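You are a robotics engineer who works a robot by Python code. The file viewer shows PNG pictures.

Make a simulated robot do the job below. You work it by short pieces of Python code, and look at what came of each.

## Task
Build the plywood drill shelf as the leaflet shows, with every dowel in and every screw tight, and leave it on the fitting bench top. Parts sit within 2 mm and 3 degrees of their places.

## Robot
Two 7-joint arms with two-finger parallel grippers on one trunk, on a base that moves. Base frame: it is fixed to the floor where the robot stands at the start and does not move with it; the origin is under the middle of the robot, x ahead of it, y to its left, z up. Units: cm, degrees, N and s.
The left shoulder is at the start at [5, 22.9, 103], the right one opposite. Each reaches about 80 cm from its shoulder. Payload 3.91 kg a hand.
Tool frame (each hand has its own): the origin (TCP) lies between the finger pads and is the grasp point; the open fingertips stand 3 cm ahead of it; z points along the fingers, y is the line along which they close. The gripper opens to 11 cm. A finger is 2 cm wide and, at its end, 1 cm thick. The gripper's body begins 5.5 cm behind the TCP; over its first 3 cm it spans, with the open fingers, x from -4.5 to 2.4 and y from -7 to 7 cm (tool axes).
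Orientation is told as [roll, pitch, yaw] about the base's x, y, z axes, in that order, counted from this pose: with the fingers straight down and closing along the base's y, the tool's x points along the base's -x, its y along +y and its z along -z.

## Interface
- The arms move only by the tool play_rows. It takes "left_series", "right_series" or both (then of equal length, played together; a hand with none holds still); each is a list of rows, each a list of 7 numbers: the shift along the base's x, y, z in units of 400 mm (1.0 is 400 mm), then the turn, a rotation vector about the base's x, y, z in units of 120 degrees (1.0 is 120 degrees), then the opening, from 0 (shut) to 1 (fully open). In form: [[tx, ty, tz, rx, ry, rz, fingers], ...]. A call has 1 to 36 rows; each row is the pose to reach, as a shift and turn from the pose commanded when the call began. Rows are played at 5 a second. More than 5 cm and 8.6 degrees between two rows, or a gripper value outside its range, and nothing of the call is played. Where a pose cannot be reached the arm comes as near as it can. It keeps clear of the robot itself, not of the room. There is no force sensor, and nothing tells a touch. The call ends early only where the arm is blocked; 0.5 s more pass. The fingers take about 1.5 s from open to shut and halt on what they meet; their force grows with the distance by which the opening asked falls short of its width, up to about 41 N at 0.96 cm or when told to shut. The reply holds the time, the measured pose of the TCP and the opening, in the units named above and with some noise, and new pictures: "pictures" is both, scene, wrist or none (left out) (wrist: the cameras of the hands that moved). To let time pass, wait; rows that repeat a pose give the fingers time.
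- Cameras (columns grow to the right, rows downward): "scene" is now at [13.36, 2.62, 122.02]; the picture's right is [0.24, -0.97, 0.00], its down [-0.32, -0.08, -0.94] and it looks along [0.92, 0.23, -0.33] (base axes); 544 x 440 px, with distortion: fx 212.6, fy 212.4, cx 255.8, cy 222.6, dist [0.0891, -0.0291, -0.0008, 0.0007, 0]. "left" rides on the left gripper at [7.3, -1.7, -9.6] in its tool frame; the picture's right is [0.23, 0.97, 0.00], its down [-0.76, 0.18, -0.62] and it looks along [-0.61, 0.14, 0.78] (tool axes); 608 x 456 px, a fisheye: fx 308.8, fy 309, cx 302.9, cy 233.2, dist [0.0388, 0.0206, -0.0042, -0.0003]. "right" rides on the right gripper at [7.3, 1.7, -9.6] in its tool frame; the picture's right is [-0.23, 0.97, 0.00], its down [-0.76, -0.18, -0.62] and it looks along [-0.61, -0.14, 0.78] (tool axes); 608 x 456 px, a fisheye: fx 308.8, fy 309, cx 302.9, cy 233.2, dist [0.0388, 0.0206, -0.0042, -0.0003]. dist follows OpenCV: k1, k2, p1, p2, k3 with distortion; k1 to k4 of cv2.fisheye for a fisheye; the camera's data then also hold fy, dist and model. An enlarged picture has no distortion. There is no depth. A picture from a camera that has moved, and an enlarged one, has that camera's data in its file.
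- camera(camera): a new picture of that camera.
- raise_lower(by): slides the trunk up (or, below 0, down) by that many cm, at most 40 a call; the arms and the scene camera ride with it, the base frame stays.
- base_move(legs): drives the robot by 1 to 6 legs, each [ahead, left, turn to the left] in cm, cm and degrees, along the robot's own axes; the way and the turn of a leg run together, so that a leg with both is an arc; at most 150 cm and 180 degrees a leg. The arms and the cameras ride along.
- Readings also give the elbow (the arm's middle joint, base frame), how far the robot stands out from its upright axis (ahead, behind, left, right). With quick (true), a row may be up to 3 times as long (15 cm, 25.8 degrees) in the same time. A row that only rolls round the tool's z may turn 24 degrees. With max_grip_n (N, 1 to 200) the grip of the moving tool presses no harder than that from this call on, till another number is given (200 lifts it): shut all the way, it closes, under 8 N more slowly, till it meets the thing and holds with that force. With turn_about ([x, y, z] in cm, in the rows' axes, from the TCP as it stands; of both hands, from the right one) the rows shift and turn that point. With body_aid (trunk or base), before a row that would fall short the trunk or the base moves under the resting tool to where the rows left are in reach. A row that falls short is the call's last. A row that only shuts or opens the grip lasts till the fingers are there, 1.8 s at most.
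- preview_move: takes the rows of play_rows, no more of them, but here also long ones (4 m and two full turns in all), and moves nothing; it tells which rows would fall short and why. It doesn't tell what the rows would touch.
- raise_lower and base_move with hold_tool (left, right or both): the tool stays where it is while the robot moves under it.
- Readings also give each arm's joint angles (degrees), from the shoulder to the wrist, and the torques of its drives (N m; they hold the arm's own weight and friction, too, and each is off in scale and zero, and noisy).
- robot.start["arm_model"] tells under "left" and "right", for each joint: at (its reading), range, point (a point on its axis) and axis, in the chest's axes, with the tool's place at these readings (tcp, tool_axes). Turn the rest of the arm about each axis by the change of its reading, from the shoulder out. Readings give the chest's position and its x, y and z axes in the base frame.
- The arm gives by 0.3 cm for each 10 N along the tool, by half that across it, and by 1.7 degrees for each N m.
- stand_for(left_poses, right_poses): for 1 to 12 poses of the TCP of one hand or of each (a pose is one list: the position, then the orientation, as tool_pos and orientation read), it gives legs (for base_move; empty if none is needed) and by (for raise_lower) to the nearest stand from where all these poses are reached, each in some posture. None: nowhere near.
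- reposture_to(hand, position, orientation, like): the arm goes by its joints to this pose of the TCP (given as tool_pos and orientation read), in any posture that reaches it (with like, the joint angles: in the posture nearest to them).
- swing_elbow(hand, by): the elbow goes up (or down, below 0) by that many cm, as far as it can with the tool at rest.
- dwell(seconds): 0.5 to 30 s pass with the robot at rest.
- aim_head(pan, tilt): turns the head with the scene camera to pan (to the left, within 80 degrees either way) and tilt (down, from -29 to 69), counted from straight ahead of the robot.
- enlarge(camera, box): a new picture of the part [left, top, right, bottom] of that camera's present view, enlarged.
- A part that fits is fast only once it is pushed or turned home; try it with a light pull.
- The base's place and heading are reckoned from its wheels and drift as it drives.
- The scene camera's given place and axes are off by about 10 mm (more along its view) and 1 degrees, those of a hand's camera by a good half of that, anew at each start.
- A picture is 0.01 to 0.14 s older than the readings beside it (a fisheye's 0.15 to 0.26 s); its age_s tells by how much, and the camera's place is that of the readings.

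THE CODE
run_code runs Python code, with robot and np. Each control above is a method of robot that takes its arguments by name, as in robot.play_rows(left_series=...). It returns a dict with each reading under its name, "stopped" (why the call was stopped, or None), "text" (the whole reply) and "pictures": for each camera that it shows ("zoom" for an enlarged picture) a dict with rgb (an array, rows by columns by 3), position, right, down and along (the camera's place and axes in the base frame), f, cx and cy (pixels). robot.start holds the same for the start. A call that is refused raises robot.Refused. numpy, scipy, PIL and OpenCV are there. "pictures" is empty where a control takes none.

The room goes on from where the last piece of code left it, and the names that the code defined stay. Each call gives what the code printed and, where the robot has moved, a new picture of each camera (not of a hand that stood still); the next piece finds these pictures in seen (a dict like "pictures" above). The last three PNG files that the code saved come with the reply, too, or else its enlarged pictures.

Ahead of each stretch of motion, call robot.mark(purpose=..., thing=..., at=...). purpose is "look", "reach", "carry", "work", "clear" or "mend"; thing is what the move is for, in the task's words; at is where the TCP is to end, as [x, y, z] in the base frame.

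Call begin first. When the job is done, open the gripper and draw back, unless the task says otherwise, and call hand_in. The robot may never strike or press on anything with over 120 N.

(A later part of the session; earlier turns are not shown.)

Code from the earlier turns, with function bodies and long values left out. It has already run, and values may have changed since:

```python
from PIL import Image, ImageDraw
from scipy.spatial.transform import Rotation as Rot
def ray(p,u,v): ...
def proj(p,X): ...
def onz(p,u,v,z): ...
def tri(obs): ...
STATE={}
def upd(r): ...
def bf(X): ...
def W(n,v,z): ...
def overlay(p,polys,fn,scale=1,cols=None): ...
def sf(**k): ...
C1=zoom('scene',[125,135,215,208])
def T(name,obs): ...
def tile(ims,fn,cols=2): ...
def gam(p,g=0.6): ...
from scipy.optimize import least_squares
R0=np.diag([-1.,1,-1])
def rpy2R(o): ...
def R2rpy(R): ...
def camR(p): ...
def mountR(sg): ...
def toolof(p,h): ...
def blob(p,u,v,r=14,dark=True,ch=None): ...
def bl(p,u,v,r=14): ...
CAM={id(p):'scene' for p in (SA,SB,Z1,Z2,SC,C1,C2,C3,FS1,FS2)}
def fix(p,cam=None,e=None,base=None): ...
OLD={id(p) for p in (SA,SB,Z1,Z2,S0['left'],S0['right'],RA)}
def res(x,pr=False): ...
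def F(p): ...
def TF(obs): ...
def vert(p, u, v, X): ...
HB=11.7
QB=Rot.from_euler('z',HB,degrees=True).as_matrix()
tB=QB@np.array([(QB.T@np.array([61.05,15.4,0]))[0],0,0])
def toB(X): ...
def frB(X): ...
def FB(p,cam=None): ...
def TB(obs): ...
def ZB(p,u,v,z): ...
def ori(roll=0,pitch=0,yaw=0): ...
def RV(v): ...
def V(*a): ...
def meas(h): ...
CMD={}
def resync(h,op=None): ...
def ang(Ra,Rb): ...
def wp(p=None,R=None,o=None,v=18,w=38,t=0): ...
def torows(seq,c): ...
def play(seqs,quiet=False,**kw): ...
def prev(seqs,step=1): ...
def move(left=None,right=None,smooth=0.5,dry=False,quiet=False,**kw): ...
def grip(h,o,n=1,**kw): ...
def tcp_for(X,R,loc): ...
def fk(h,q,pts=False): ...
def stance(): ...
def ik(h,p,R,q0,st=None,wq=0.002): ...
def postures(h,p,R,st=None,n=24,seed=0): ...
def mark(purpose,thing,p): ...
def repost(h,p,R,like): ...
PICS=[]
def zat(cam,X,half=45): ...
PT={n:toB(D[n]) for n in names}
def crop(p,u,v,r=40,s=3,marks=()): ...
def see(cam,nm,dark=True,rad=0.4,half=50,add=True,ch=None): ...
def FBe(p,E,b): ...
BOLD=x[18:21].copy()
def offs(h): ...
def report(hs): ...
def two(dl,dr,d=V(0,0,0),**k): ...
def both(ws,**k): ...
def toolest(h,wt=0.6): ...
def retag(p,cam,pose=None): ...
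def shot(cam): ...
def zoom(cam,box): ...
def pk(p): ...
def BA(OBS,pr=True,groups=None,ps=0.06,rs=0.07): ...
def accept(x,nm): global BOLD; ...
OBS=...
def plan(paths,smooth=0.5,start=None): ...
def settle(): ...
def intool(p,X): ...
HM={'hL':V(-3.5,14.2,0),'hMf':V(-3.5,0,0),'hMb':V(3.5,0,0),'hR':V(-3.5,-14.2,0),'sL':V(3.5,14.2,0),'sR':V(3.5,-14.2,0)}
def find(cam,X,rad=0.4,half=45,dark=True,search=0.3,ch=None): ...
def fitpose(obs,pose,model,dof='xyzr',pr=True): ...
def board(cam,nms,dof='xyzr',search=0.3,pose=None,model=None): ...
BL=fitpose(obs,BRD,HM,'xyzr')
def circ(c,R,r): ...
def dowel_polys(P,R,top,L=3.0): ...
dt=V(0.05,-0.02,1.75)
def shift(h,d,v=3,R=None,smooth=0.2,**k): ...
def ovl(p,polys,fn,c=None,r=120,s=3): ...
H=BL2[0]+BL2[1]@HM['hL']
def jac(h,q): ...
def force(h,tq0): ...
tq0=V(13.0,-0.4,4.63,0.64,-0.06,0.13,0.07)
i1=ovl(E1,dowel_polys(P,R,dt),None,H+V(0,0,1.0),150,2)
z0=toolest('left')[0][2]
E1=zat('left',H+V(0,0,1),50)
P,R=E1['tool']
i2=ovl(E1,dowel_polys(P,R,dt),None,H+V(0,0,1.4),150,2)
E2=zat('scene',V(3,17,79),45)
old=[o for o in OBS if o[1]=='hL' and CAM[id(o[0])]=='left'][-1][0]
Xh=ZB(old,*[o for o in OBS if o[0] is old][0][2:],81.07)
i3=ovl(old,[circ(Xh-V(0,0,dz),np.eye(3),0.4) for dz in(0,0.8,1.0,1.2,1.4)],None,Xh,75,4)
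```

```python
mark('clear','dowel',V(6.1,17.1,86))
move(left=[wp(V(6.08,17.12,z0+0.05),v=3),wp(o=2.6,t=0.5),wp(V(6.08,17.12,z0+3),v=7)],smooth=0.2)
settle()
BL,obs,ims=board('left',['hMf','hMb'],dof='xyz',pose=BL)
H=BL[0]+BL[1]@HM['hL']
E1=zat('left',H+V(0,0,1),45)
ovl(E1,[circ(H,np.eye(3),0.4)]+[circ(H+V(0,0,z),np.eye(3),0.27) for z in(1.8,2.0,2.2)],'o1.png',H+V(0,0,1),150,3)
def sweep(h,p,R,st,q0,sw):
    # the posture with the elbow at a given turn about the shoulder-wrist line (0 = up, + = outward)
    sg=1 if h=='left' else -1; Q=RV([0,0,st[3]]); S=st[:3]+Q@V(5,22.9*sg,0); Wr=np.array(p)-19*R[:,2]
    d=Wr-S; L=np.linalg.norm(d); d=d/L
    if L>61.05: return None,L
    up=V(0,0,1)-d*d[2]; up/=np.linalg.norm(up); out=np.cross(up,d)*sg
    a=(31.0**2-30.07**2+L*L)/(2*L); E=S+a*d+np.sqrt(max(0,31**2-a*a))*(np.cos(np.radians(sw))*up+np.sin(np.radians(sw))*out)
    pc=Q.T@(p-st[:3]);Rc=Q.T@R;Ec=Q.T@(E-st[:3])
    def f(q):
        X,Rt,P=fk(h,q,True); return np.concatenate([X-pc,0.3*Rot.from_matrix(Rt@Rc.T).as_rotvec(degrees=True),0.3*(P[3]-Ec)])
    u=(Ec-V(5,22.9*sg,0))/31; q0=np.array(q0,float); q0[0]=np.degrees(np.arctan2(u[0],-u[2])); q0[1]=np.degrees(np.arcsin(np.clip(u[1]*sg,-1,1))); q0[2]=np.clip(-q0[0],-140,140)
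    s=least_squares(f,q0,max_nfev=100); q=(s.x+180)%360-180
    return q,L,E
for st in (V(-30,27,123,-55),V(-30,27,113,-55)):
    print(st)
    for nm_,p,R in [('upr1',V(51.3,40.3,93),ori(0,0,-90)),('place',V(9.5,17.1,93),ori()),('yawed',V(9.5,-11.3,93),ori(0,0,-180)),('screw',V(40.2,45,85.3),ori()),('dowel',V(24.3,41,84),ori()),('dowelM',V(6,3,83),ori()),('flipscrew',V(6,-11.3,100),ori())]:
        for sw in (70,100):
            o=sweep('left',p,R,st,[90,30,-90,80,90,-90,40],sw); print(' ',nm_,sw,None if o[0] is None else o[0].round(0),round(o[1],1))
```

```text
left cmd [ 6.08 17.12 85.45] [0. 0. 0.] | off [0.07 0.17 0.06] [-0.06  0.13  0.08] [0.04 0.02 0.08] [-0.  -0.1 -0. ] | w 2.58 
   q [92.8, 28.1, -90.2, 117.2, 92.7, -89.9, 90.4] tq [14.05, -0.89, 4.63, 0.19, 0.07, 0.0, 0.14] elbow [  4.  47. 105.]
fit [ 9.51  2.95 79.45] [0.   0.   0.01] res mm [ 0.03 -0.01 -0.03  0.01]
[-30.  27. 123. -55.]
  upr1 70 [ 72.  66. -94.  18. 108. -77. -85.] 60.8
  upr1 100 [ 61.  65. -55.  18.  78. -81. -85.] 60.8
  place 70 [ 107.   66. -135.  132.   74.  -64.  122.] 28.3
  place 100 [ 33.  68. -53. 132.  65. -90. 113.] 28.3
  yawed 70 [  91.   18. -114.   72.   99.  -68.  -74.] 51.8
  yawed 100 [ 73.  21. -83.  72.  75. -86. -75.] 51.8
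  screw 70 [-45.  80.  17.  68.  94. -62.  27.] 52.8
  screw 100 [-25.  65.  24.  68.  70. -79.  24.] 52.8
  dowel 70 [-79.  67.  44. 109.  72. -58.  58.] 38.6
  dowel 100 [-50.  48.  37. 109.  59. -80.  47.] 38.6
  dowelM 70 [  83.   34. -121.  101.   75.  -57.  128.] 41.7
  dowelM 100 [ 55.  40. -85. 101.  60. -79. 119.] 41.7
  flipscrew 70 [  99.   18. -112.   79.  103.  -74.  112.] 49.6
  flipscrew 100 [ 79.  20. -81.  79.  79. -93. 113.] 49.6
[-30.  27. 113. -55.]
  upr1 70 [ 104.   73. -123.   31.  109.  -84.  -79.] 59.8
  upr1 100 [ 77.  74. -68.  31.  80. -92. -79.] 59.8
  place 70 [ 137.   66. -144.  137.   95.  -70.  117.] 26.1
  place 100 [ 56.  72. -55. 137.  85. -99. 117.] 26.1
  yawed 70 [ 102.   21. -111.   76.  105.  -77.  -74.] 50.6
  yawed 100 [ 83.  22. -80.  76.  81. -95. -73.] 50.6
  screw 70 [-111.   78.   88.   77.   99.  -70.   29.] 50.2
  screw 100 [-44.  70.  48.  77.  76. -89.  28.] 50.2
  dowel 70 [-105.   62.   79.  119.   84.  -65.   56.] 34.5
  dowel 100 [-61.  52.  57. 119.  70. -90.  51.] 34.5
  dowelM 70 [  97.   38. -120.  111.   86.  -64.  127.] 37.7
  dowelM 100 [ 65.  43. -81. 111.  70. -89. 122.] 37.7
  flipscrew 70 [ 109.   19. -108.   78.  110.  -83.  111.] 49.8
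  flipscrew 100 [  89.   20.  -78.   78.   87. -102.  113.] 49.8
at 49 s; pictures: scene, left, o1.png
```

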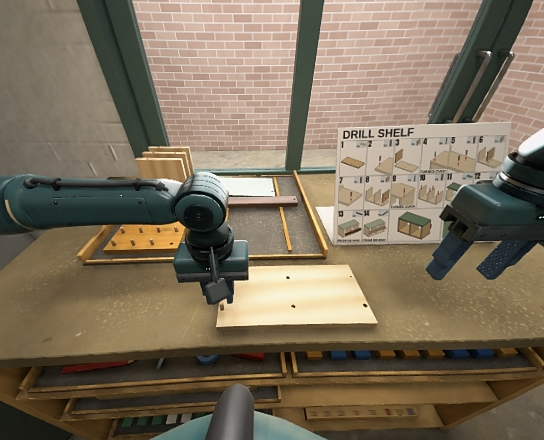

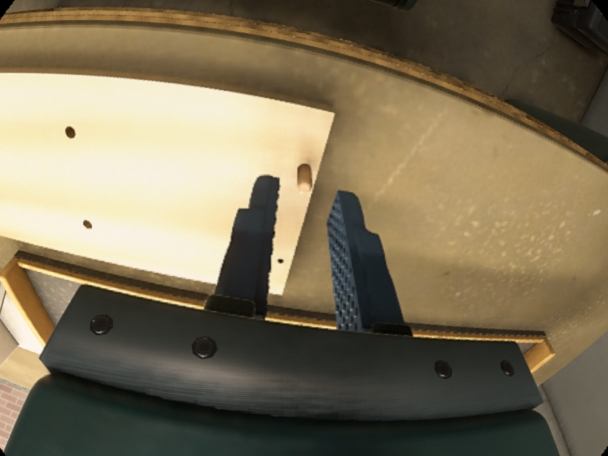

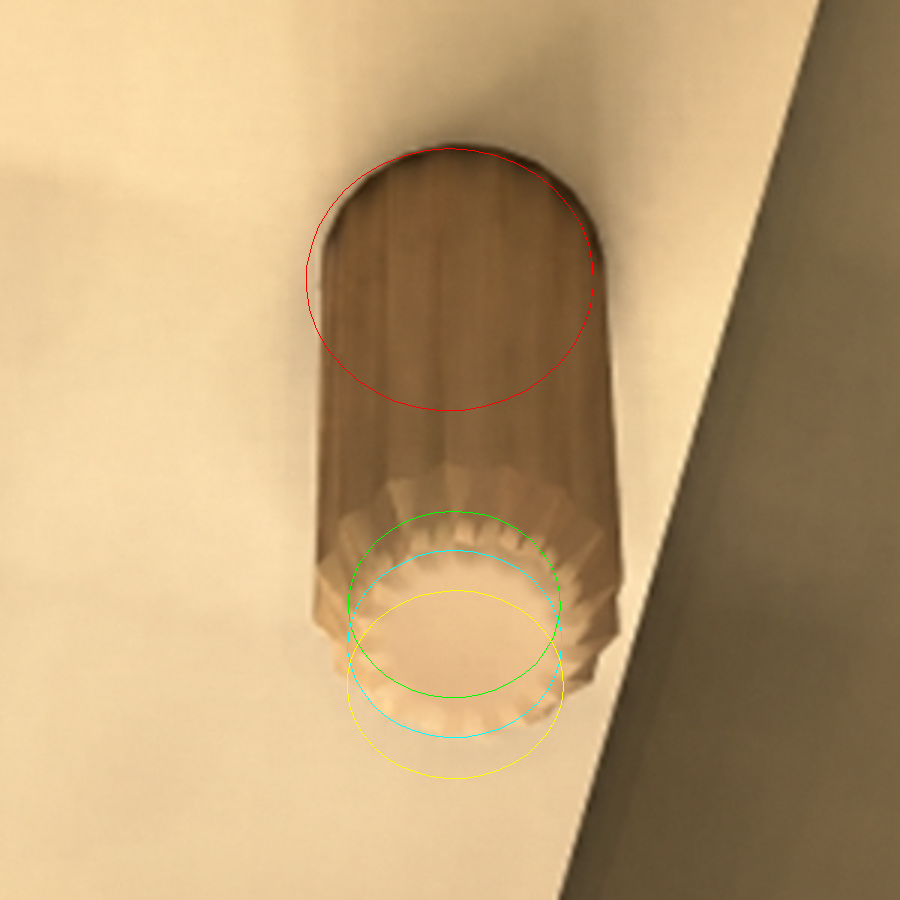

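```python
BRD=BL
def leg_to(n,v,hd):
    st=stance(); th=hd-st[3]; d=RV([0,0,-(st[3]+th/2)])@V(n-st[0],v-st[1],0)
    k=np.sinc(np.radians(th)/2/np.pi); return [float(d[0]/k),float(d[1]/k),float(th)]
mark('reach','side panel',V(51.3,40.3,93))
r=upd(robot.raise_lower(by=15)); print(r['stopped'])
for h in('left','right'): CMD[h][0]=CMD[h][0]+V(0,0,15)
report(['left','right'])
leg=leg_to(-30.0,30,-55); print(leg)
r=upd(robot.base_move(legs=[leg],hold_tool='left')); print(r['text'])
print(stance())
```

```text
None
left cmd [  6.08  17.12 100.45] [0. 0. 0.] | off [-0.08 -0.07 -0.06] [-0.01  0.04 -0.01] [0.   0.07 0.02] [-0.  -0.1 -0. ] | w 2.58 
   q [93.5, 28.0, -90.6, 117.1, 93.2, -89.6, 90.3] tq [13.92, -0.44, 5.09, 0.25, 0.04, -0.1, 0.04] elbow [  4.  47. 120.]
right cmd [  2. -18. 112.] [0. 0. 0.] | off [-0.1  -0.09  0.17] [ 0.03 -0.04  0.14] [ 0.23 -0.07 -0.02] [ 0.2 -0.1 -0.1] | w 6.02 
   q [122.9, 73.8, -98.1, 126.1, -68.4, 103.2, -127.0] tq [9.3, -2.36, 6.35, -1.62, 0.19, 0.04, 0.12] elbow [-17. -40. 124.]
[-8.749912214559387, 16.275006683630902, -53.74577945256743]
time: 59.3
left_tool_pos: [64.06, 31.9, 100.49]
left_orientation: [0.0, 0.2, 13.8]
left_width: 2.58
left_joint angles: [93.0, 64.7, -90.4, 136.9, 92.7, -90.5, 127.3]
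left_joint torques: [8.59, -0.73, 4.02, 0.35, 0.03, 0.01, 0.02]
left_elbow: [74.59, 60.24, 118.83]
right_tool_pos: [31.08, -7.82, 112.04]
right_orientation: [0.2, 0.0, -39.9]
right_width: 6.02
right_joint angles: [122.5, 74.1, -98.4, 126.5, -68.9, 102.8, -127.1]
right_joint torques: [8.7, -2.01, 6.11, -1.3, 0.12, -0.02, 0.1]
right_elbow: [2.41, -12.59, 123.7]
trunk travel left (down, up): [-40.3, 10.0]
robot x, y, heading: [26.38, 35.91, -41.1]
stands out: [37.2, 29.5, 55.8, 58.5]
chest position: [26.2, 35.86, 118.27]
chest axes: [[0.7518, -0.6594, -0.0003], [0.6594, 0.7518, 0.0], [0.0002, -0.0002, 1.0]]
head pan, tilt: [0.1, 37.9]
[-29.98  29.8  118.27 -52.95]
at 59 s; pictures: scene, right, left
```

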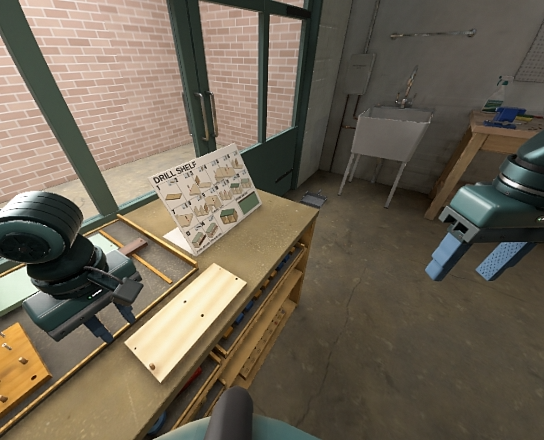

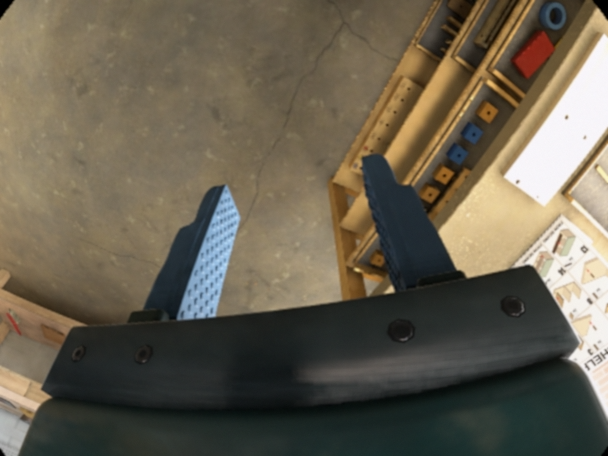

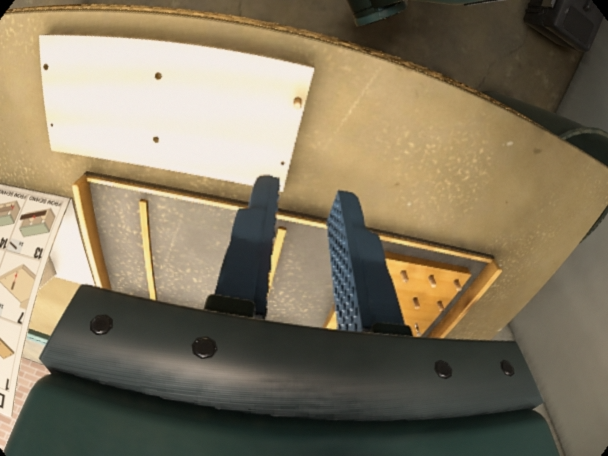

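```python
OB1=zoom('scene',[450,40,544,150])
resync('left');resync('right')
settle()
P0=[BRD[0].copy(),BRD[1].copy()]
Bn,obs,ims=board('left',['hMf','hMb'],dof='xyr',search=1.0)
Bn,obs,ims=board('left',['hMf','hMb','hR','sL','sR'],dof='xyzr',pose=Bn)
tile(ims,'o2.png',6)
Image.fromarray(OB1['rgb']).save('o1.png')
robot.mark(purpose='look',thing='side panel',at=[64.1,31.9,100.5])
r=upd(robot.aim_head(pan=42,tilt=42))
```

```text
fit [ 9.92  3.64 79.45] [0.   0.   1.41] res mm [ 0.   -0.01 -0.    0.01]
fit [ 9.89  3.67 79.53] [0.   0.   1.39] res mm [-0.01 -0.16 -0.03  0.11  0.   -0.13 -0.07  0.06  0.1   0.13]
at 61 s; pictures: scene, o2.png, o1.png
```

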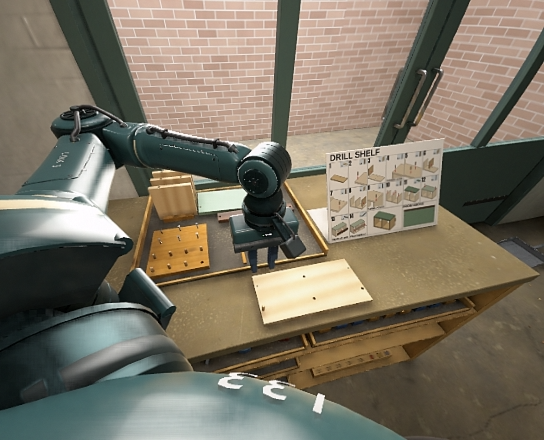

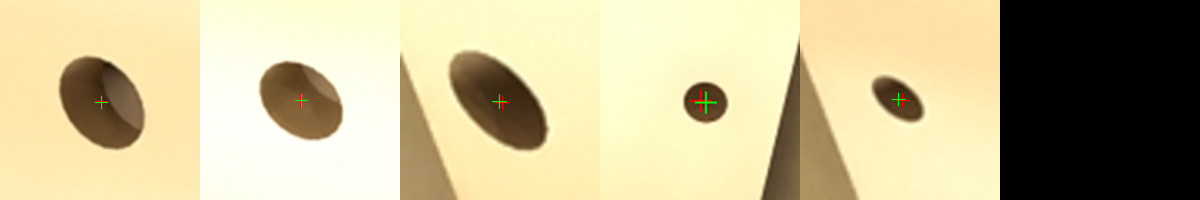

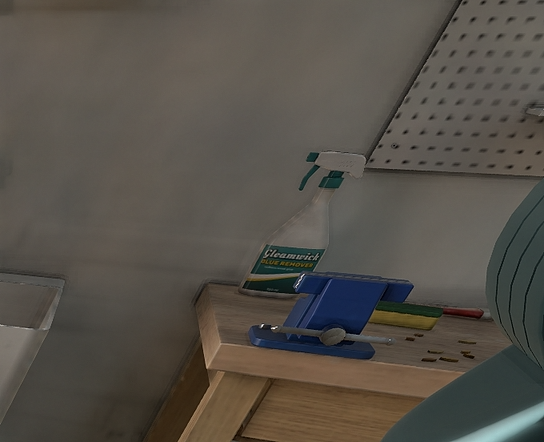

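```python
FRAME0=(QB.copy(),tB.copy(),0)
NOLD=len(PICS)
def FB(p,cam=None):
    q=fix(p,cam,base=BOLD if id(p) in OLD else None); Q,t,_=p.get('frame',FRAME0)
    q['position']=(q['position']-t)@Q
    for k in('right','down','along'): q[k]=Q.T@q[k]
    return q
_retag=retag
def retag(p,cam,pose=None):
    p['frame']=(QB.copy(),tB.copy(),HB); return _retag(p,cam,pose)
def reanchor(now,was):
    global QB,tB,HB
    dy=Rot.from_matrix(now[1]@was[1].T).as_euler('xyz',degrees=True)[2]; Rz=RV([0,0,dy])
    sh=now[0]-Rz@was[0]; sh[2]=0
    for h in CMD: CMD[h]=[Rz.T@(CMD[h][0]-sh),Rz.T@CMD[h][1],CMD[h][2]]
    tB=frB(sh); QB=QB@Rz; HB+=dy; print('stance',stance())
reanchor(Bn,P0)
Bs,obs,ims=board('scene',['hMf','hMb','hR','sL','sR'],dof='xyzr',search=0.5)
U1=zat('scene',V(56,40,88),45)
U2=zat('scene',V(32,39,81),45)
tile([gam(U1,1).resize((1088,884),Image.BICUBIC)],'o1.png',1)
```

```text
stance [-29.74  30.06 118.28 -54.33]
fit [ 9.38  3.03 79.74] [ 0.    0.   -0.02] res mm [ 0.17  0.13 -0.09 -0.1   0.12  0.11  0.03 -0.11 -0.23 -0.03]
at 61 s; pictures: o1.png
```

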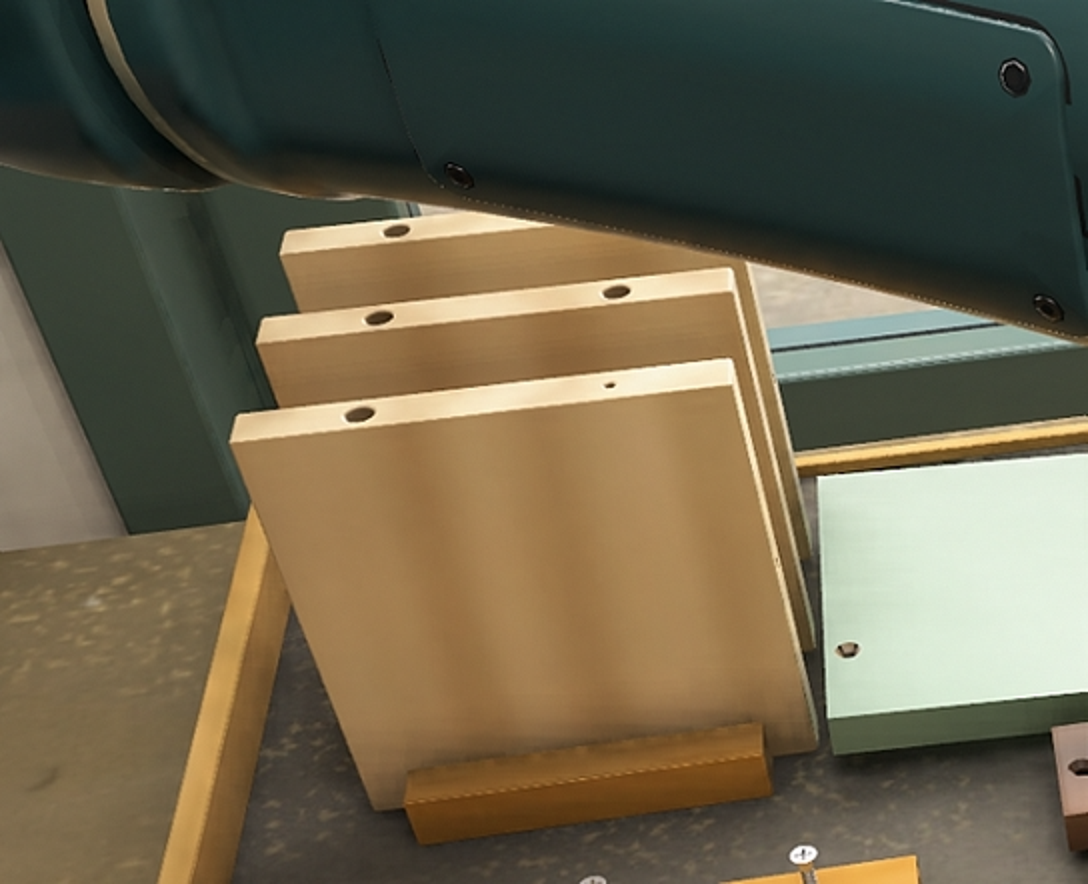

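```python
for nm_,a,b in [('u1h',bl(C1,138,148,11),bl(U1,180,207,11)),('u1p',bl(C1,270,146,5),bl(U1,305,192,5)),('u2h',bl(C1,173,110,11),bl(U1,189,159,11)),('u2h2',bl(C1,298,108,11),bl(U1,308,146,11)),('u3h',bl(C1,205,77,11),bl(U1,198,115,11)),('u1FL',(C1,66.5,153),(U1,114.3,221)),('u1BR',(C1,339,138),(U1,365.5,178.7)),('pil',(C1,362,263),(U1,388.5,281))]:
    X,e=TB([a,b]); print(nm_,X,e,ZB(*b,92.8))
print('bottom',ZB(U1,186,405,78.75),ZB(U1,408,375,78.75),TB([(U1,186,405),(C1,146,381)]))
for n,(u,v) in dict(s3=(402,427)).items(): print(n,ZB(U1,u,v,82.67),PT[n])
Ru=ori(0,-4,0)@R0@ori(0,0,-90)
print(R2rpy(Ru),Ru)
move(left=[wp(V(30,32,102),ori(0,0,-50),4),wp(V(50.5,40.2,98),Ru),wp(V(50.5,40.2,92),Ru)],dry=True)
```

```text
u1h [49.94 43.22 93.24] [0.1, 0.1] [50.86 43.38 92.8 ]
u1p [49.94 36.28 93.24] [0.1, 0.1] [50.86 36.36 92.8 ]
u2h [55.33 43.15 93.29] [0.12, 0.12] [56.43 43.33 92.8 ]
u2h2 [55.39 36.25 93.25] [0.1, 0.1] [56.38 36.33 92.8 ]
u3h [59.91 42.77 93.91] [0.09, 0.09] [61.96 43.29 92.8 ]
u1FL [49.36 46.69 93.2 ] [0.08, 0.08] [50.17 46.88 92.8 ]
u1BR [50.5  32.79 93.37] [0.07, 0.07] [51.6  32.86 92.8 ]
pil [49.77 32.77 86.48] [0.09, 0.09] [40.64 31.71 92.8 ]
bottom [50.26 46.94 78.75] [50.1  32.91 78.75] (array([49.45, 46.76, 79.29]), [0.09, 0.09])
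s3 [40.37 32.84 82.67] [40.2  33.02 82.67]
[  4.   0. -90.] [[-0.    1.    0.07]
 [ 1.    0.    0.  ]
 [-0.    0.07 -1.  ]]
19 rows: every row is in reach
at 61 s; pictures: scene
```

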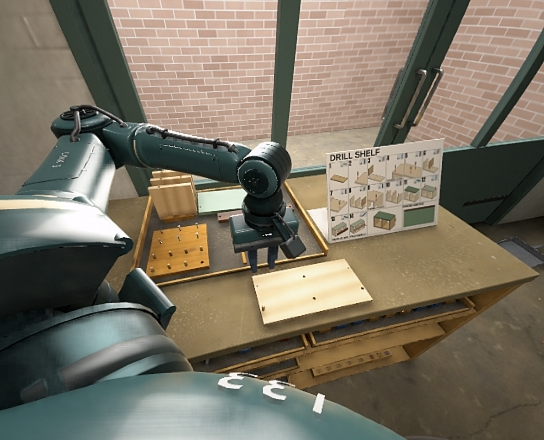

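```python
Ru=ori(0,0,-90)
hov=V(50.7,43.0,97.6)
mark('reach','side panel',V(50.8,43,88.8))
P_=[wp(V(30,33,101),ori(0,0,-50),3.4),wp(V(46,42,99.5),ori(0,0,-86)),wp(hov,Ru,v=10)]
move(left=P_,dry=True)
move(left=P_); settle()
G1=zat('left',V(50.8,43.3,92.8),55);G2=zat('left',V(53,37,92.8),70)
tile([G1,G2],'o1.png')
```

```text
19 rows: every row is in reach
left cmd [50.7 43.  97.6] [  0.   0. -90.] | off [-0.04 -0.04  0.08] [-0.09 -0.11  0.12] [-0.28  0.08  0.29] [-0.3   0.2   0.32] | w 3.39 
   q [88.1, 76.5, -91.9, 37.8, 93.0, -87.4, -74.1] tq [7.89, 0.05, 3.47, 0.22, -0.09, 0.13, 0.09] elbow [ 21.  49. 118.]
at 66 s; pictures: scene, left, o1.png
```

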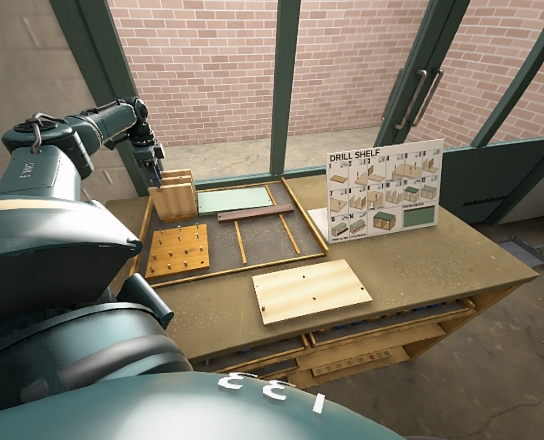

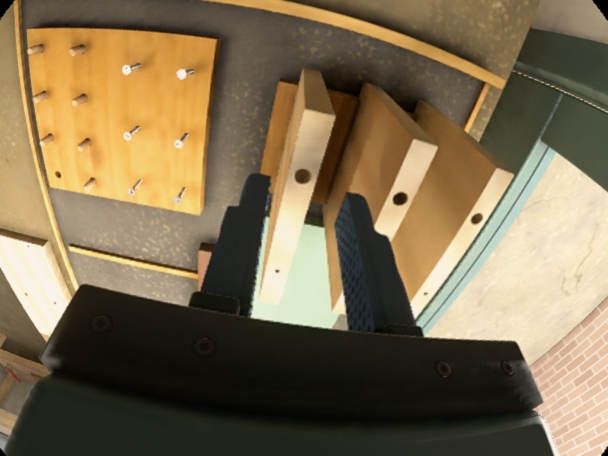

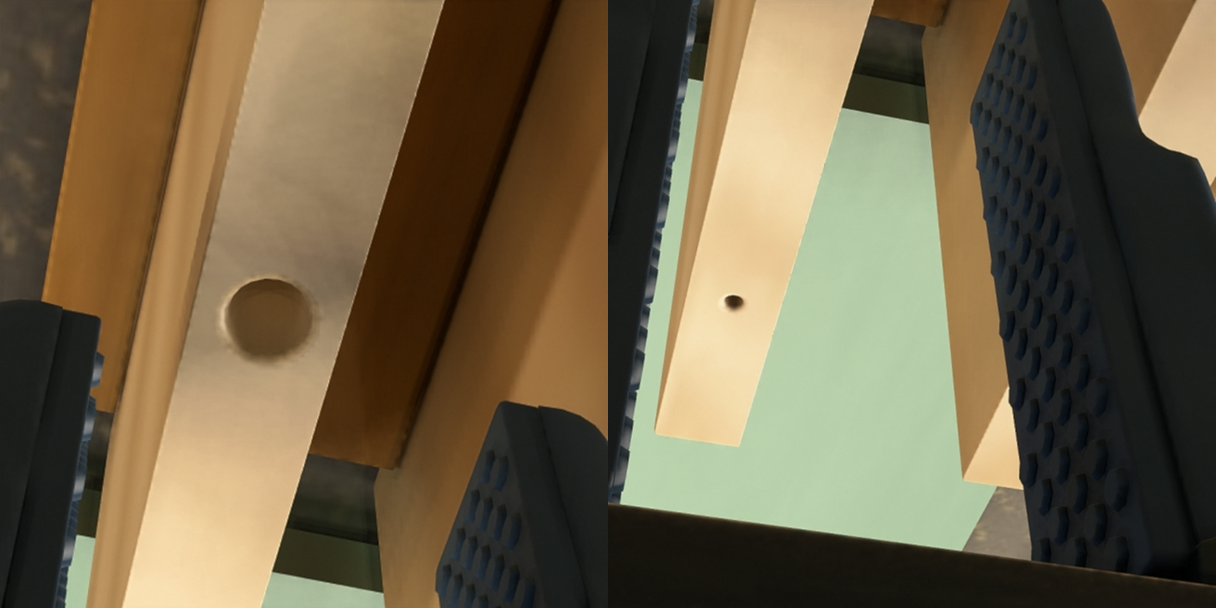

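```python
G3=zoom('left',[262,55,362,155]);G4=zoom('left',[345,70,455,220]);G5=zoom('left',[410,90,530,240])
G6=zoom('left',[105,55,205,155]);G7=zoom('left',[105,115,205,215]);G8=zoom('left',[410,220,510,320])
tile([G3,G4],'o1.png');tile([G5,G8],'o2.png');tile([G6,G7],'o3.png')
```

```text
at 66 s; pictures: o1.png, o2.png, o3.png
```

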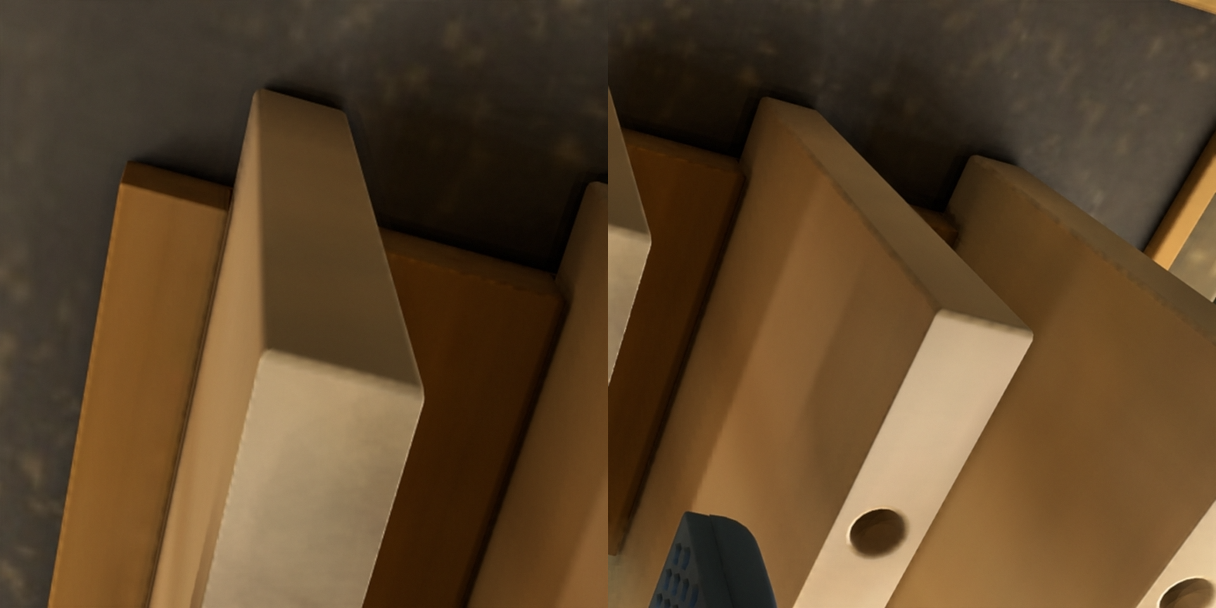

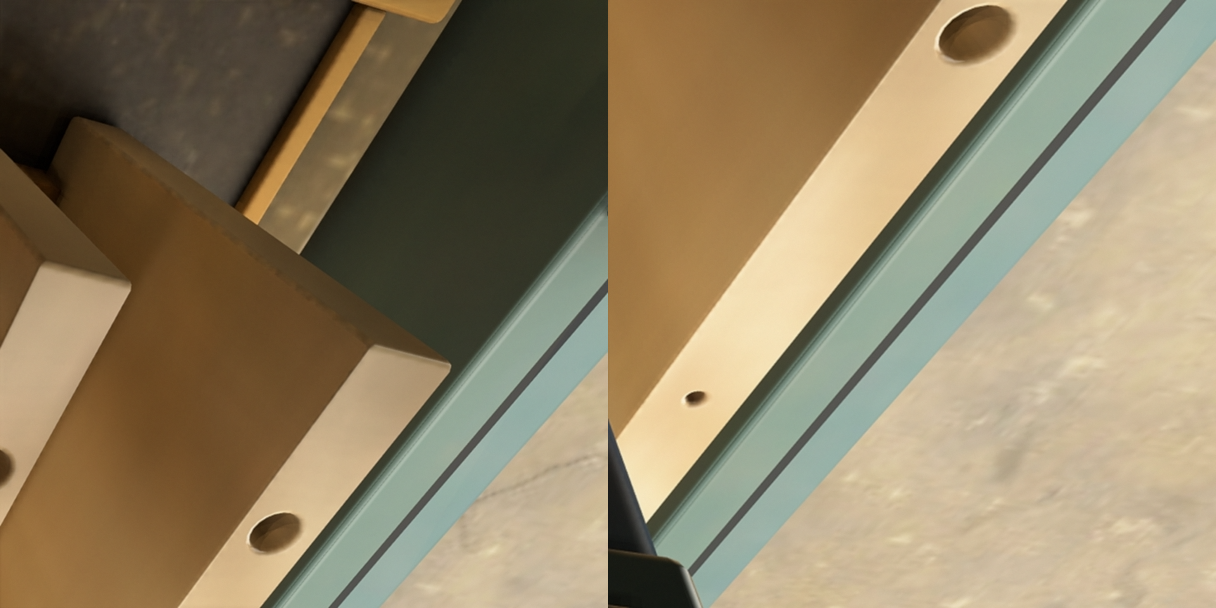

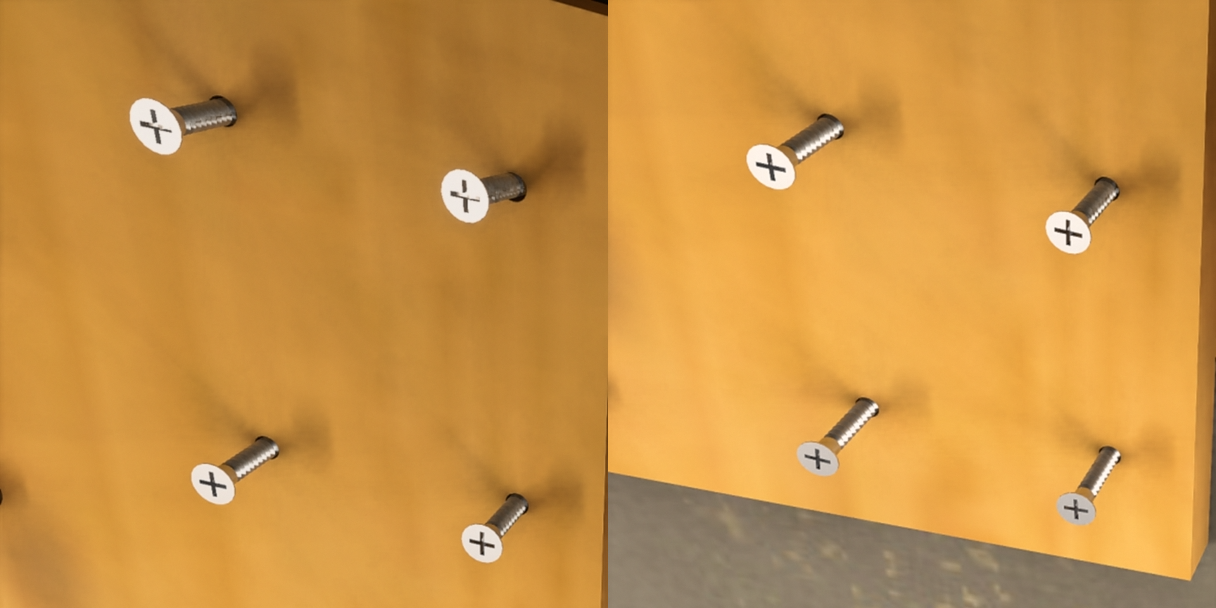

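```python
UM={'h':V(0,3.5,0),'p':V(0,-3.5,0),'Fa':V(-0.8,7,0),'Fb':V(0.8,7,0),'Ba':V(-0.8,-7,0),'Bb':V(0.8,-7,0),'fa':V(-0.8,7,-14),'fb':V(0.8,7,-14)}
o1=[(G1,'h',269,319),(G2,'p',126,303),(G2,'Ba',47,433),(G2,'Bb',132,447),(G3,'Fa',263,348),(G3,'Fb',425,388),(G3,'fa',256,87),(G3,'fb',345,111)]
UP1=fitpose(o1,[V(50.8,39.9,92.8),np.eye(3)],UM,'xyzabr')
UP1=fitpose(o1[:6],[V(50.8,39.9,92.8),np.eye(3)],UM,'xyzr')
z=UP1[0][2]
print('u2',ZB(G4,878-608,533,z),ZB(G4,940-608,308,z),ZB(G4,1035-608,334,z),ZB(G4,762-608,95,z-14))
print('u3',ZB(G5,275,532,z),ZB(G5,371,344,z),ZB(G5,453,366,z),ZB(G5,75,116,z-14),ZB(G8,696-608,398,z))
print('rack',ZB(G3,121,183,80.3),ZB(G3,228,209,80.3))
print('back lip',ZB(G5,360,8,79.5),ZB(G5,385,12,79.5),'bench back',ZB(G5,380,130,77.85))
SO={'s2':(G6,156,126),'s5':(G6,465,196),'s1':(G6,213,484),'s4':(G6,482,543),'s0':(G7,210,458),'s3':(G7,468,508)}
SM={n:PT[n]-PT['s1'] for n in SO}
fitpose([(p,n,u,v) for n,(p,u,v) in SO.items()],[PT['s1'],np.eye(3)],SM,'xyzr');print(PT['s1'])
```

```text
fit [50.47 39.74 92.85] [-0.02  0.08 -0.43] res mm [-0.05  0.09  0.11 -0.31 -0.58  0.04  0.54 -0.03 -0.7  -0.16  0.71  0.24 -0.79 -0.19  0.76  0.32]
fit [50.47 39.74 92.85] [ 0.    0.   -0.43] res mm [-0.06  0.12  0.1  -0.3  -0.58  0.04  0.54 -0.01 -0.71 -0.13  0.7   0.28]
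u2 [56.04 43.2  92.85] [55.34 46.71 92.85] [56.78 46.67 92.85] [55.31 46.71 78.85]
u3 [61.53 43.16 92.85] [60.83 46.63 92.85] [62.32 46.6  92.85] [60.88 46.64 78.85] [61.5  36.11 92.85]
rack [48.02 45.23 80.3 ] [49.69 45.25 80.3 ]
back lip [66.2  50.53 79.5 ] [66.85 50.59 79.5 ] bench back [69.72 48.08 77.85]
fit [35.45 38.94 82.59] [ 0.    0.   -0.27] res mm [-0.27 -0.02  0.19  0.27 -0.24 -0.15  0.07  0.03  0.2  -0.11  0.05 -0.02]
[35.22 39.   82.67]
at 66 s; pictures: none, as the robot has not moved
```

```python
TH=1.5
for k in HM: HM[k][1]=np.sign(HM[k][1])*14.25
for k in UM: UM[k][0]=np.sign(UM[k][0])*0.74
BRD[0][2]=79.40
Ru=ori(0,0,-90.5)
g=V(50.5,43.2,88.9)
P_=[wp(V(50.5,43.2,95.5),Ru,v=6),wp(g,v=8)]
move(left=P_,dry=True)
move(left=P_,smooth=0.3)
tq0=np.array(STATE['left_joint torques'])
grip('left',0,max_grip_n=200); print(force('left',tq0))
```

```text
9 rows: every row is in reach
left cmd [50.5 43.2 88.9] [  0.    0.  -90.5] | off [ 0.01 -0.14 -0.1 ] [-0.12 -0.13 -0.03] [-0.27  0.16 -0.2 ] [-0.4   0.2  -0.28] | w 3.39 
   q [71.7, 72.3, -90.8, 31.7, 103.1, -75.9, -78.5] tq [8.68, 5.1, 2.39, -0.44, -0.09, 0.09, 0.05] elbow [ 22.  47. 115.]
left cmd [50.5 43.2 88.9] [  0.    0.  -90.5] | off [-0.07 -0.04 -0.03] [0.04 0.08 0.05] [-0.22  0.05 -0.17] [-0.3   0.2  -0.18] | w 1.48 
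   q [71.7, 72.3, -90.8, 31.5, 103.1, -75.9, -78.7] tq [9.3, 4.24, 2.91, -0.18, 0.13, 0.08, 0.04] elbow [ 22.  47. 115.]
(array([ 0.51, -1.33,  1.26]), array([ 0.03,  0.15, -0.01]))
at 69 s; pictures: scene, left
```

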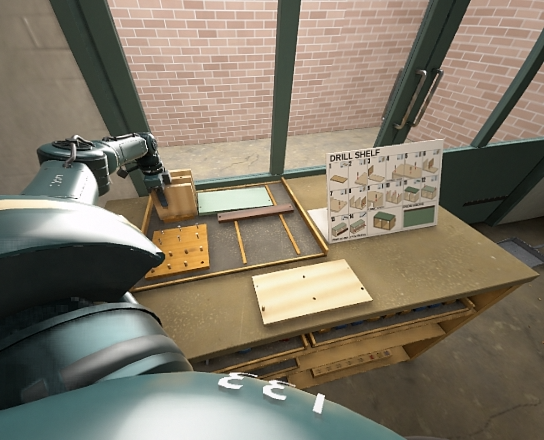

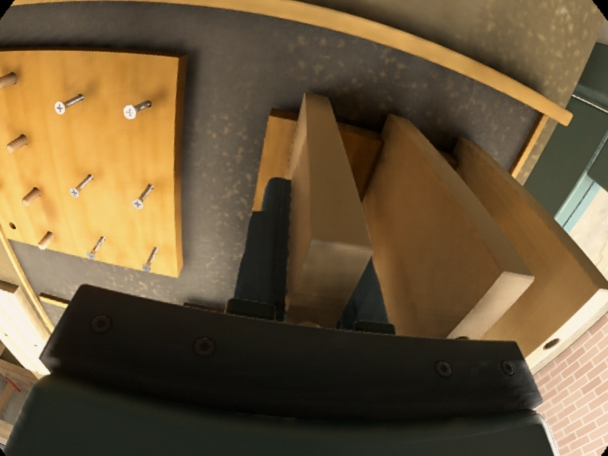

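```python
H=BRD[0]+BRD[1]@HM['hL']; print(H)
hov=V(H[0],H[1],92.1)
mark('carry','side panel',hov-V(0,0,2.6))
P_=[wp(V(50.5,43.2,91.5),v=5),wp(V(49.5,43,95),v=9),wp(V(41,39,95.5),ori(0,0,-84)),wp(V(12,19,95.3),ori(0,0,-8)),wp(hov+V(0.5,0.3,1.2),ori(),v=12),wp(hov,v=4)]
move(left=P_,dry=True)
move(left=P_); settle()
BL,obs,ims=board('left',['hMf','hMb','hR','sR'],dof='xyzr')
G1=zat('left',H+V(-3.5,0,1),45);G2=zat('scene',H+V(0,0,2),45)
tile([G1,G2],'o1.png');tile(ims,'o2.png',4)
```

```text
[ 6.  17.2 79.4]
25 rows: every row is in reach
left cmd [ 6.  17.2 92.1] [0. 0. 0.] | off [-0.08  0.   -0.1 ] [-0.07 -0.05  0.05] [-0.09 -0.04 -0.25] [-0.1   0.   -0.18] | w 1.48 
   q [79.2, 62.3, -95.3, 134.5, 75.8, -83.0, 127.5] tq [9.23, 0.5, 4.65, 1.59, -0.04, 0.05, 0.01] elbow [ 23.  42. 115.]
fit [ 9.55  2.9  79.4 ] [ 0.    0.   -0.01] res mm [-0.01  0.04  0.01 -0.02 -0.04  0.    0.04 -0.02]
at 75 s; pictures: scene, left, o1.png, o2.png
```

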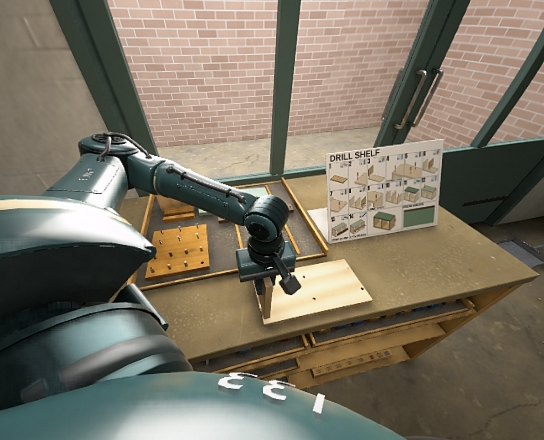

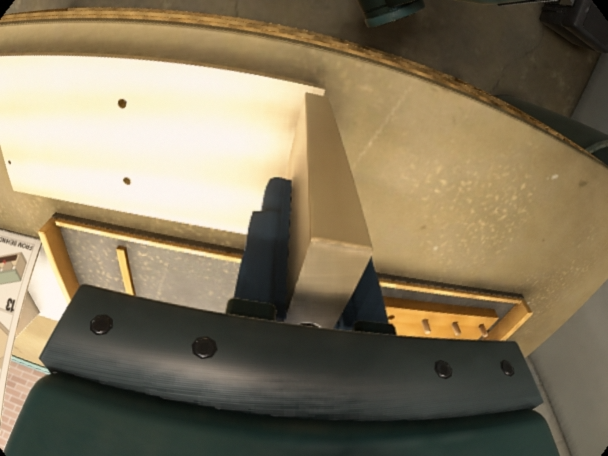

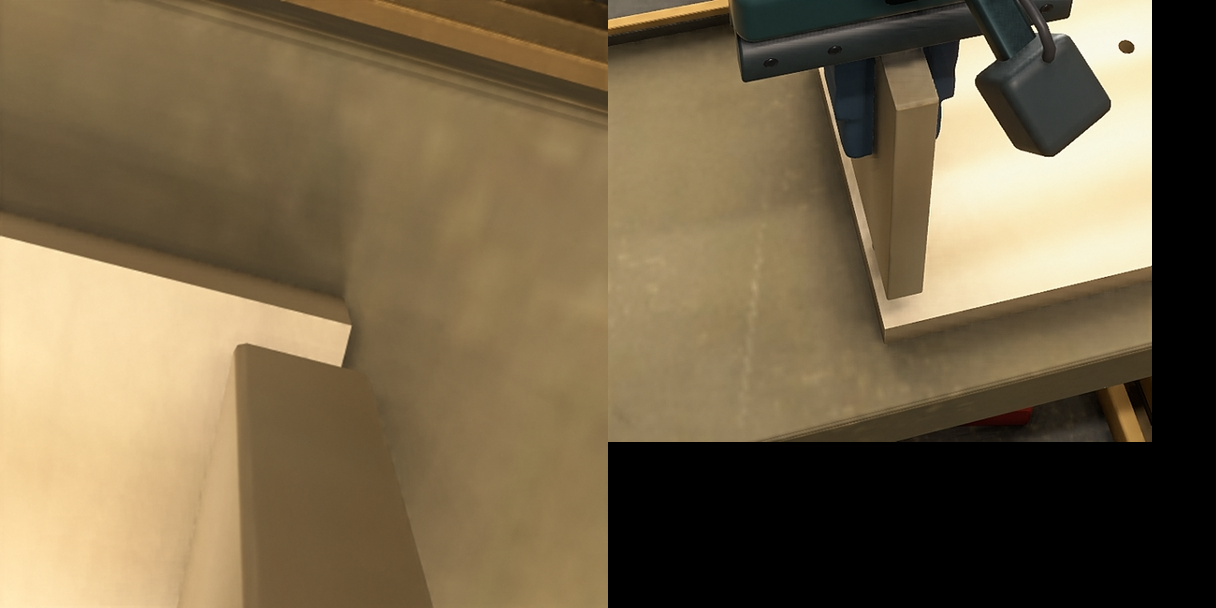

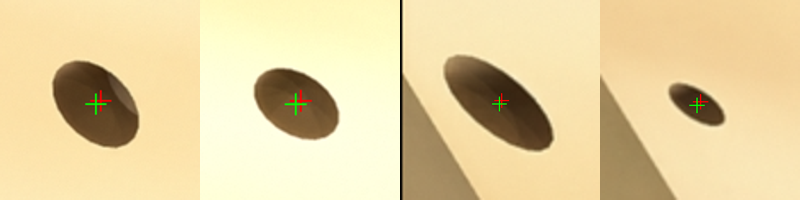

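```python
def boxedges(P,R,lo,hi):
    out=[]
    for ax in range(3):
        o=[i for i in range(3) if i!=ax]
        for a in(lo,hi):
            for b in(lo,hi):
                p=np.zeros(3);p[o[0]]=a[o[0]];p[o[1]]=b[o[1]];q=p.copy();p[ax]=lo[ax];q[ax]=hi[ax]
                out.append(P+np.linspace(p,q,12)@R.T)
    return out
ULO,UHI=V(-0.75,-7,-14),V(0.75,7,0)
RU_T=np.array([[0,1,0],[1,0,0],[0,0,-1.]])   # panel axes in the tool frame
inh=[V(-3.47,0,-3.95),RU_T]
def world(p,loc): P,R=p['tool']; return [P+R@loc[0],R@loc[1]]
def local(p,w): P,R=p['tool']; return [R.T@(w[0]-P),R.T@w[1]]
G3=zoom('left',[290,200,390,300]);G4=zoom('left',[240,90,340,190])
U=world(G1,inh)
def ov2(p,sets,g=0.8,s=1):
    q=FB(p); im=gam(p,g)
    if s!=1: im=im.resize((im.width*s,im.height*s),Image.BICUBIC)
    d=ImageDraw.Draw(im)
    for polys,c in sets:
        for P in polys:
            P=np.array(P); P=P[(P-q['position'])@q['along']>1]
            if len(P)>1:
                uv=(proj(q,P)+0.5)*s-0.5; uv=np.clip(uv,-5000,5000)
                # dashed, so that the true edge shows
                for a,b in zip(uv[:-1],uv[1:]):
                    L=np.linalg.norm(b-a); n=max(1,int(L/10))
                    for k in range(n): d.line([tuple(a+(b-a)*k/n),tuple(a+(b-a)*(k+0.45)/n)],fill=c)
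    return im
BLO,BHI=V(-7,-15,-1.5),V(7,15,0)
sets=[(boxedges(*U,ULO,UHI),'red'),(boxedges(*BL,BLO,BHI),'cyan')]
tile([ov2(G1,sets),ov2(G3,sets),ov2(G4,sets),ov2(G2,sets)],'o1.png')
```

```text
at 75 s; pictures: o1.png
```

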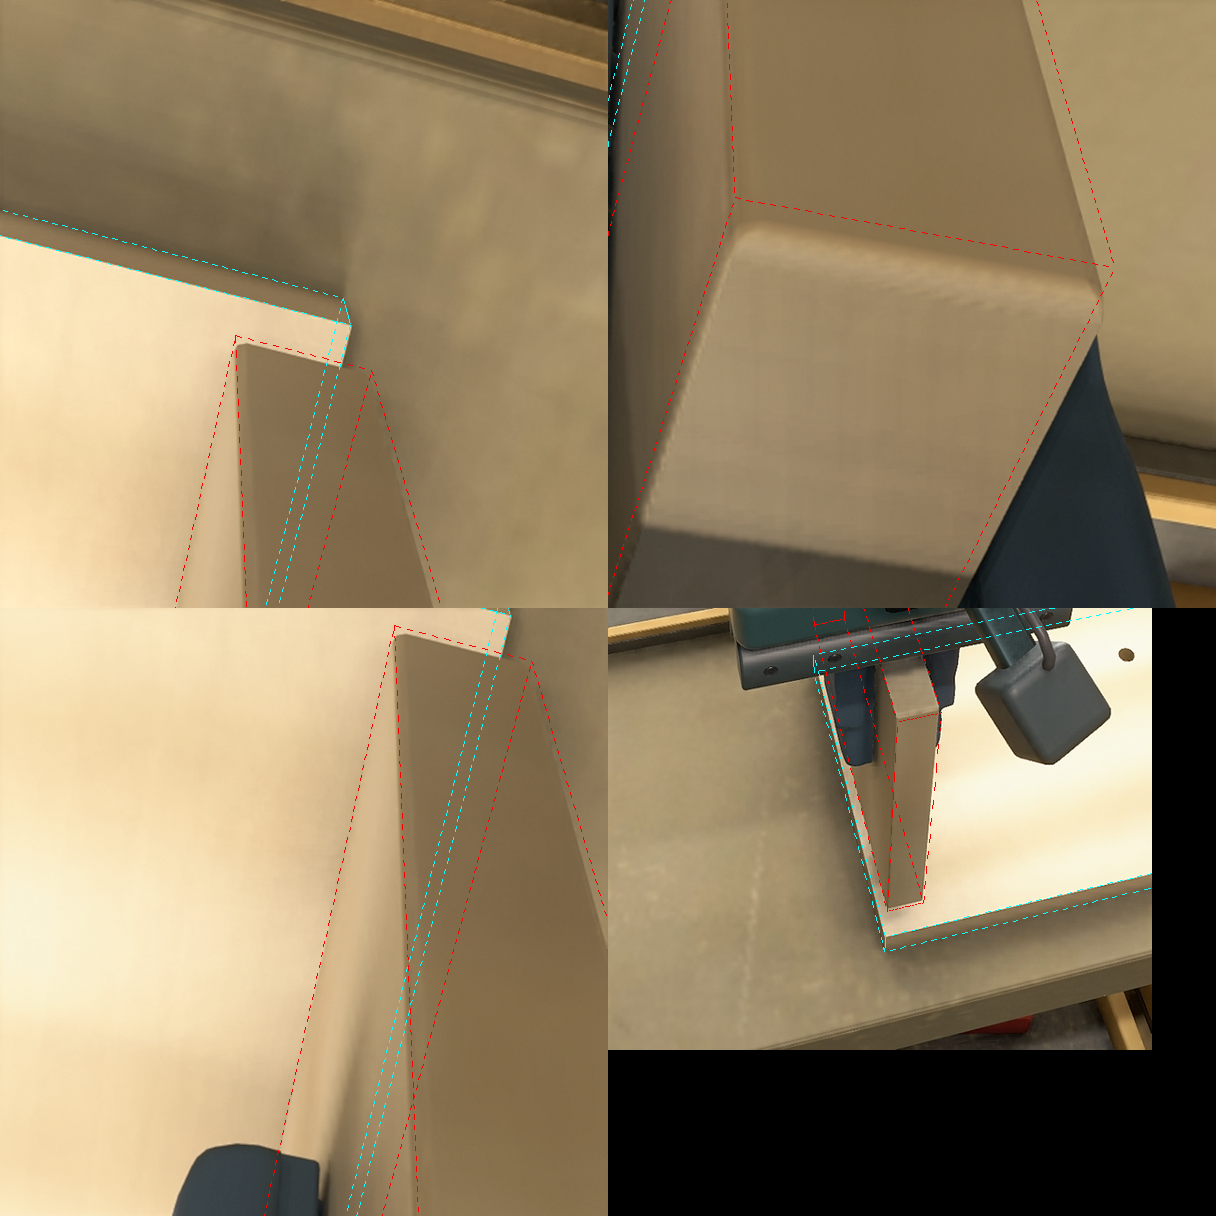

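```python
inh=[V(-3.53,0,-3.95),RU_T]
def align(h,cur,want,up=0):
    # new command so that the held part's pose cur becomes want (raised by up)
    dR=want[1]@cur[1].T; c=CMD[h]
    return want[0]+V(0,0,up)+dR@(c[0]-cur[0]),dR@c[1]
def panel_on(B,y,sg=1):
    # pose of an upright on board B at length position y; its front toward the board's front
    return [B[0]+B[1]@V(0,y,14),B[1]@RV([0,0,90])]
U=world(G1,inh); Wn=panel_on(BL,14.25)
print(U[0],Rot.from_matrix(U[1]).as_euler('xyz',degrees=True),Wn[0])
p,R=align('left',U,Wn,2.25); print(p,R2rpy(R))
tq0=np.array(STATE['left_joint torques'])
mark('work','side panel',p-V(0,0,2.25))
move(left=[wp(p,R,v=2),wp(p-V(0,0,1.25),v=1.8)],smooth=0.2); print(force('left',tq0))
BL2,obs,ims=board('left',['hMf','hMb','hR','sR'],dof='xyzr')
G1=zat('left',H+V(-3.5,0,1),45);U=world(G1,inh);print('gap',U[0]-panel_on(BL2,14.25)[0])
sets=[(boxedges(*U,ULO,UHI),'red'),(boxedges(*BL2,BLO,BHI),'cyan')]
ov2(G1,sets).save('o1.png')
```

```text
[ 9.48 17.18 96.06] [-0.02  0.09 89.78] [ 9.56 17.15 93.4 ]
[ 6.08 17.17 91.69] [0.09 0.02 0.21]
left cmd [ 6.08 17.17 90.44] [0.1 0.  0.2] | off [-0.03 -0.08  0.34] [-0.08 -0.02  0.37] [-0.19 -0.11  0.18] [-0.09 -0.12  0.21] | w 1.48 
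   q [77.4, 61.9, -96.2, 133.4, 73.6, -81.7, 127.8] tq [6.81, 0.06, 3.29, 1.07, -0.17, 0.33, 0.1] elbow [ 23.  42. 115.]
(array([-1.27, -0.68, -8.27]), array([-0.28, -0.13,  0.03]))
fit [10.61  1.77 77.81] [ 0.   0.  -0.3] res mm [-0.39  5.17 -2.04 -0.5  -7.37 -5.4   9.8   0.73]
gap [-1.14  1.13  2.94]
at 76 s; pictures: scene, left, o1.png
```

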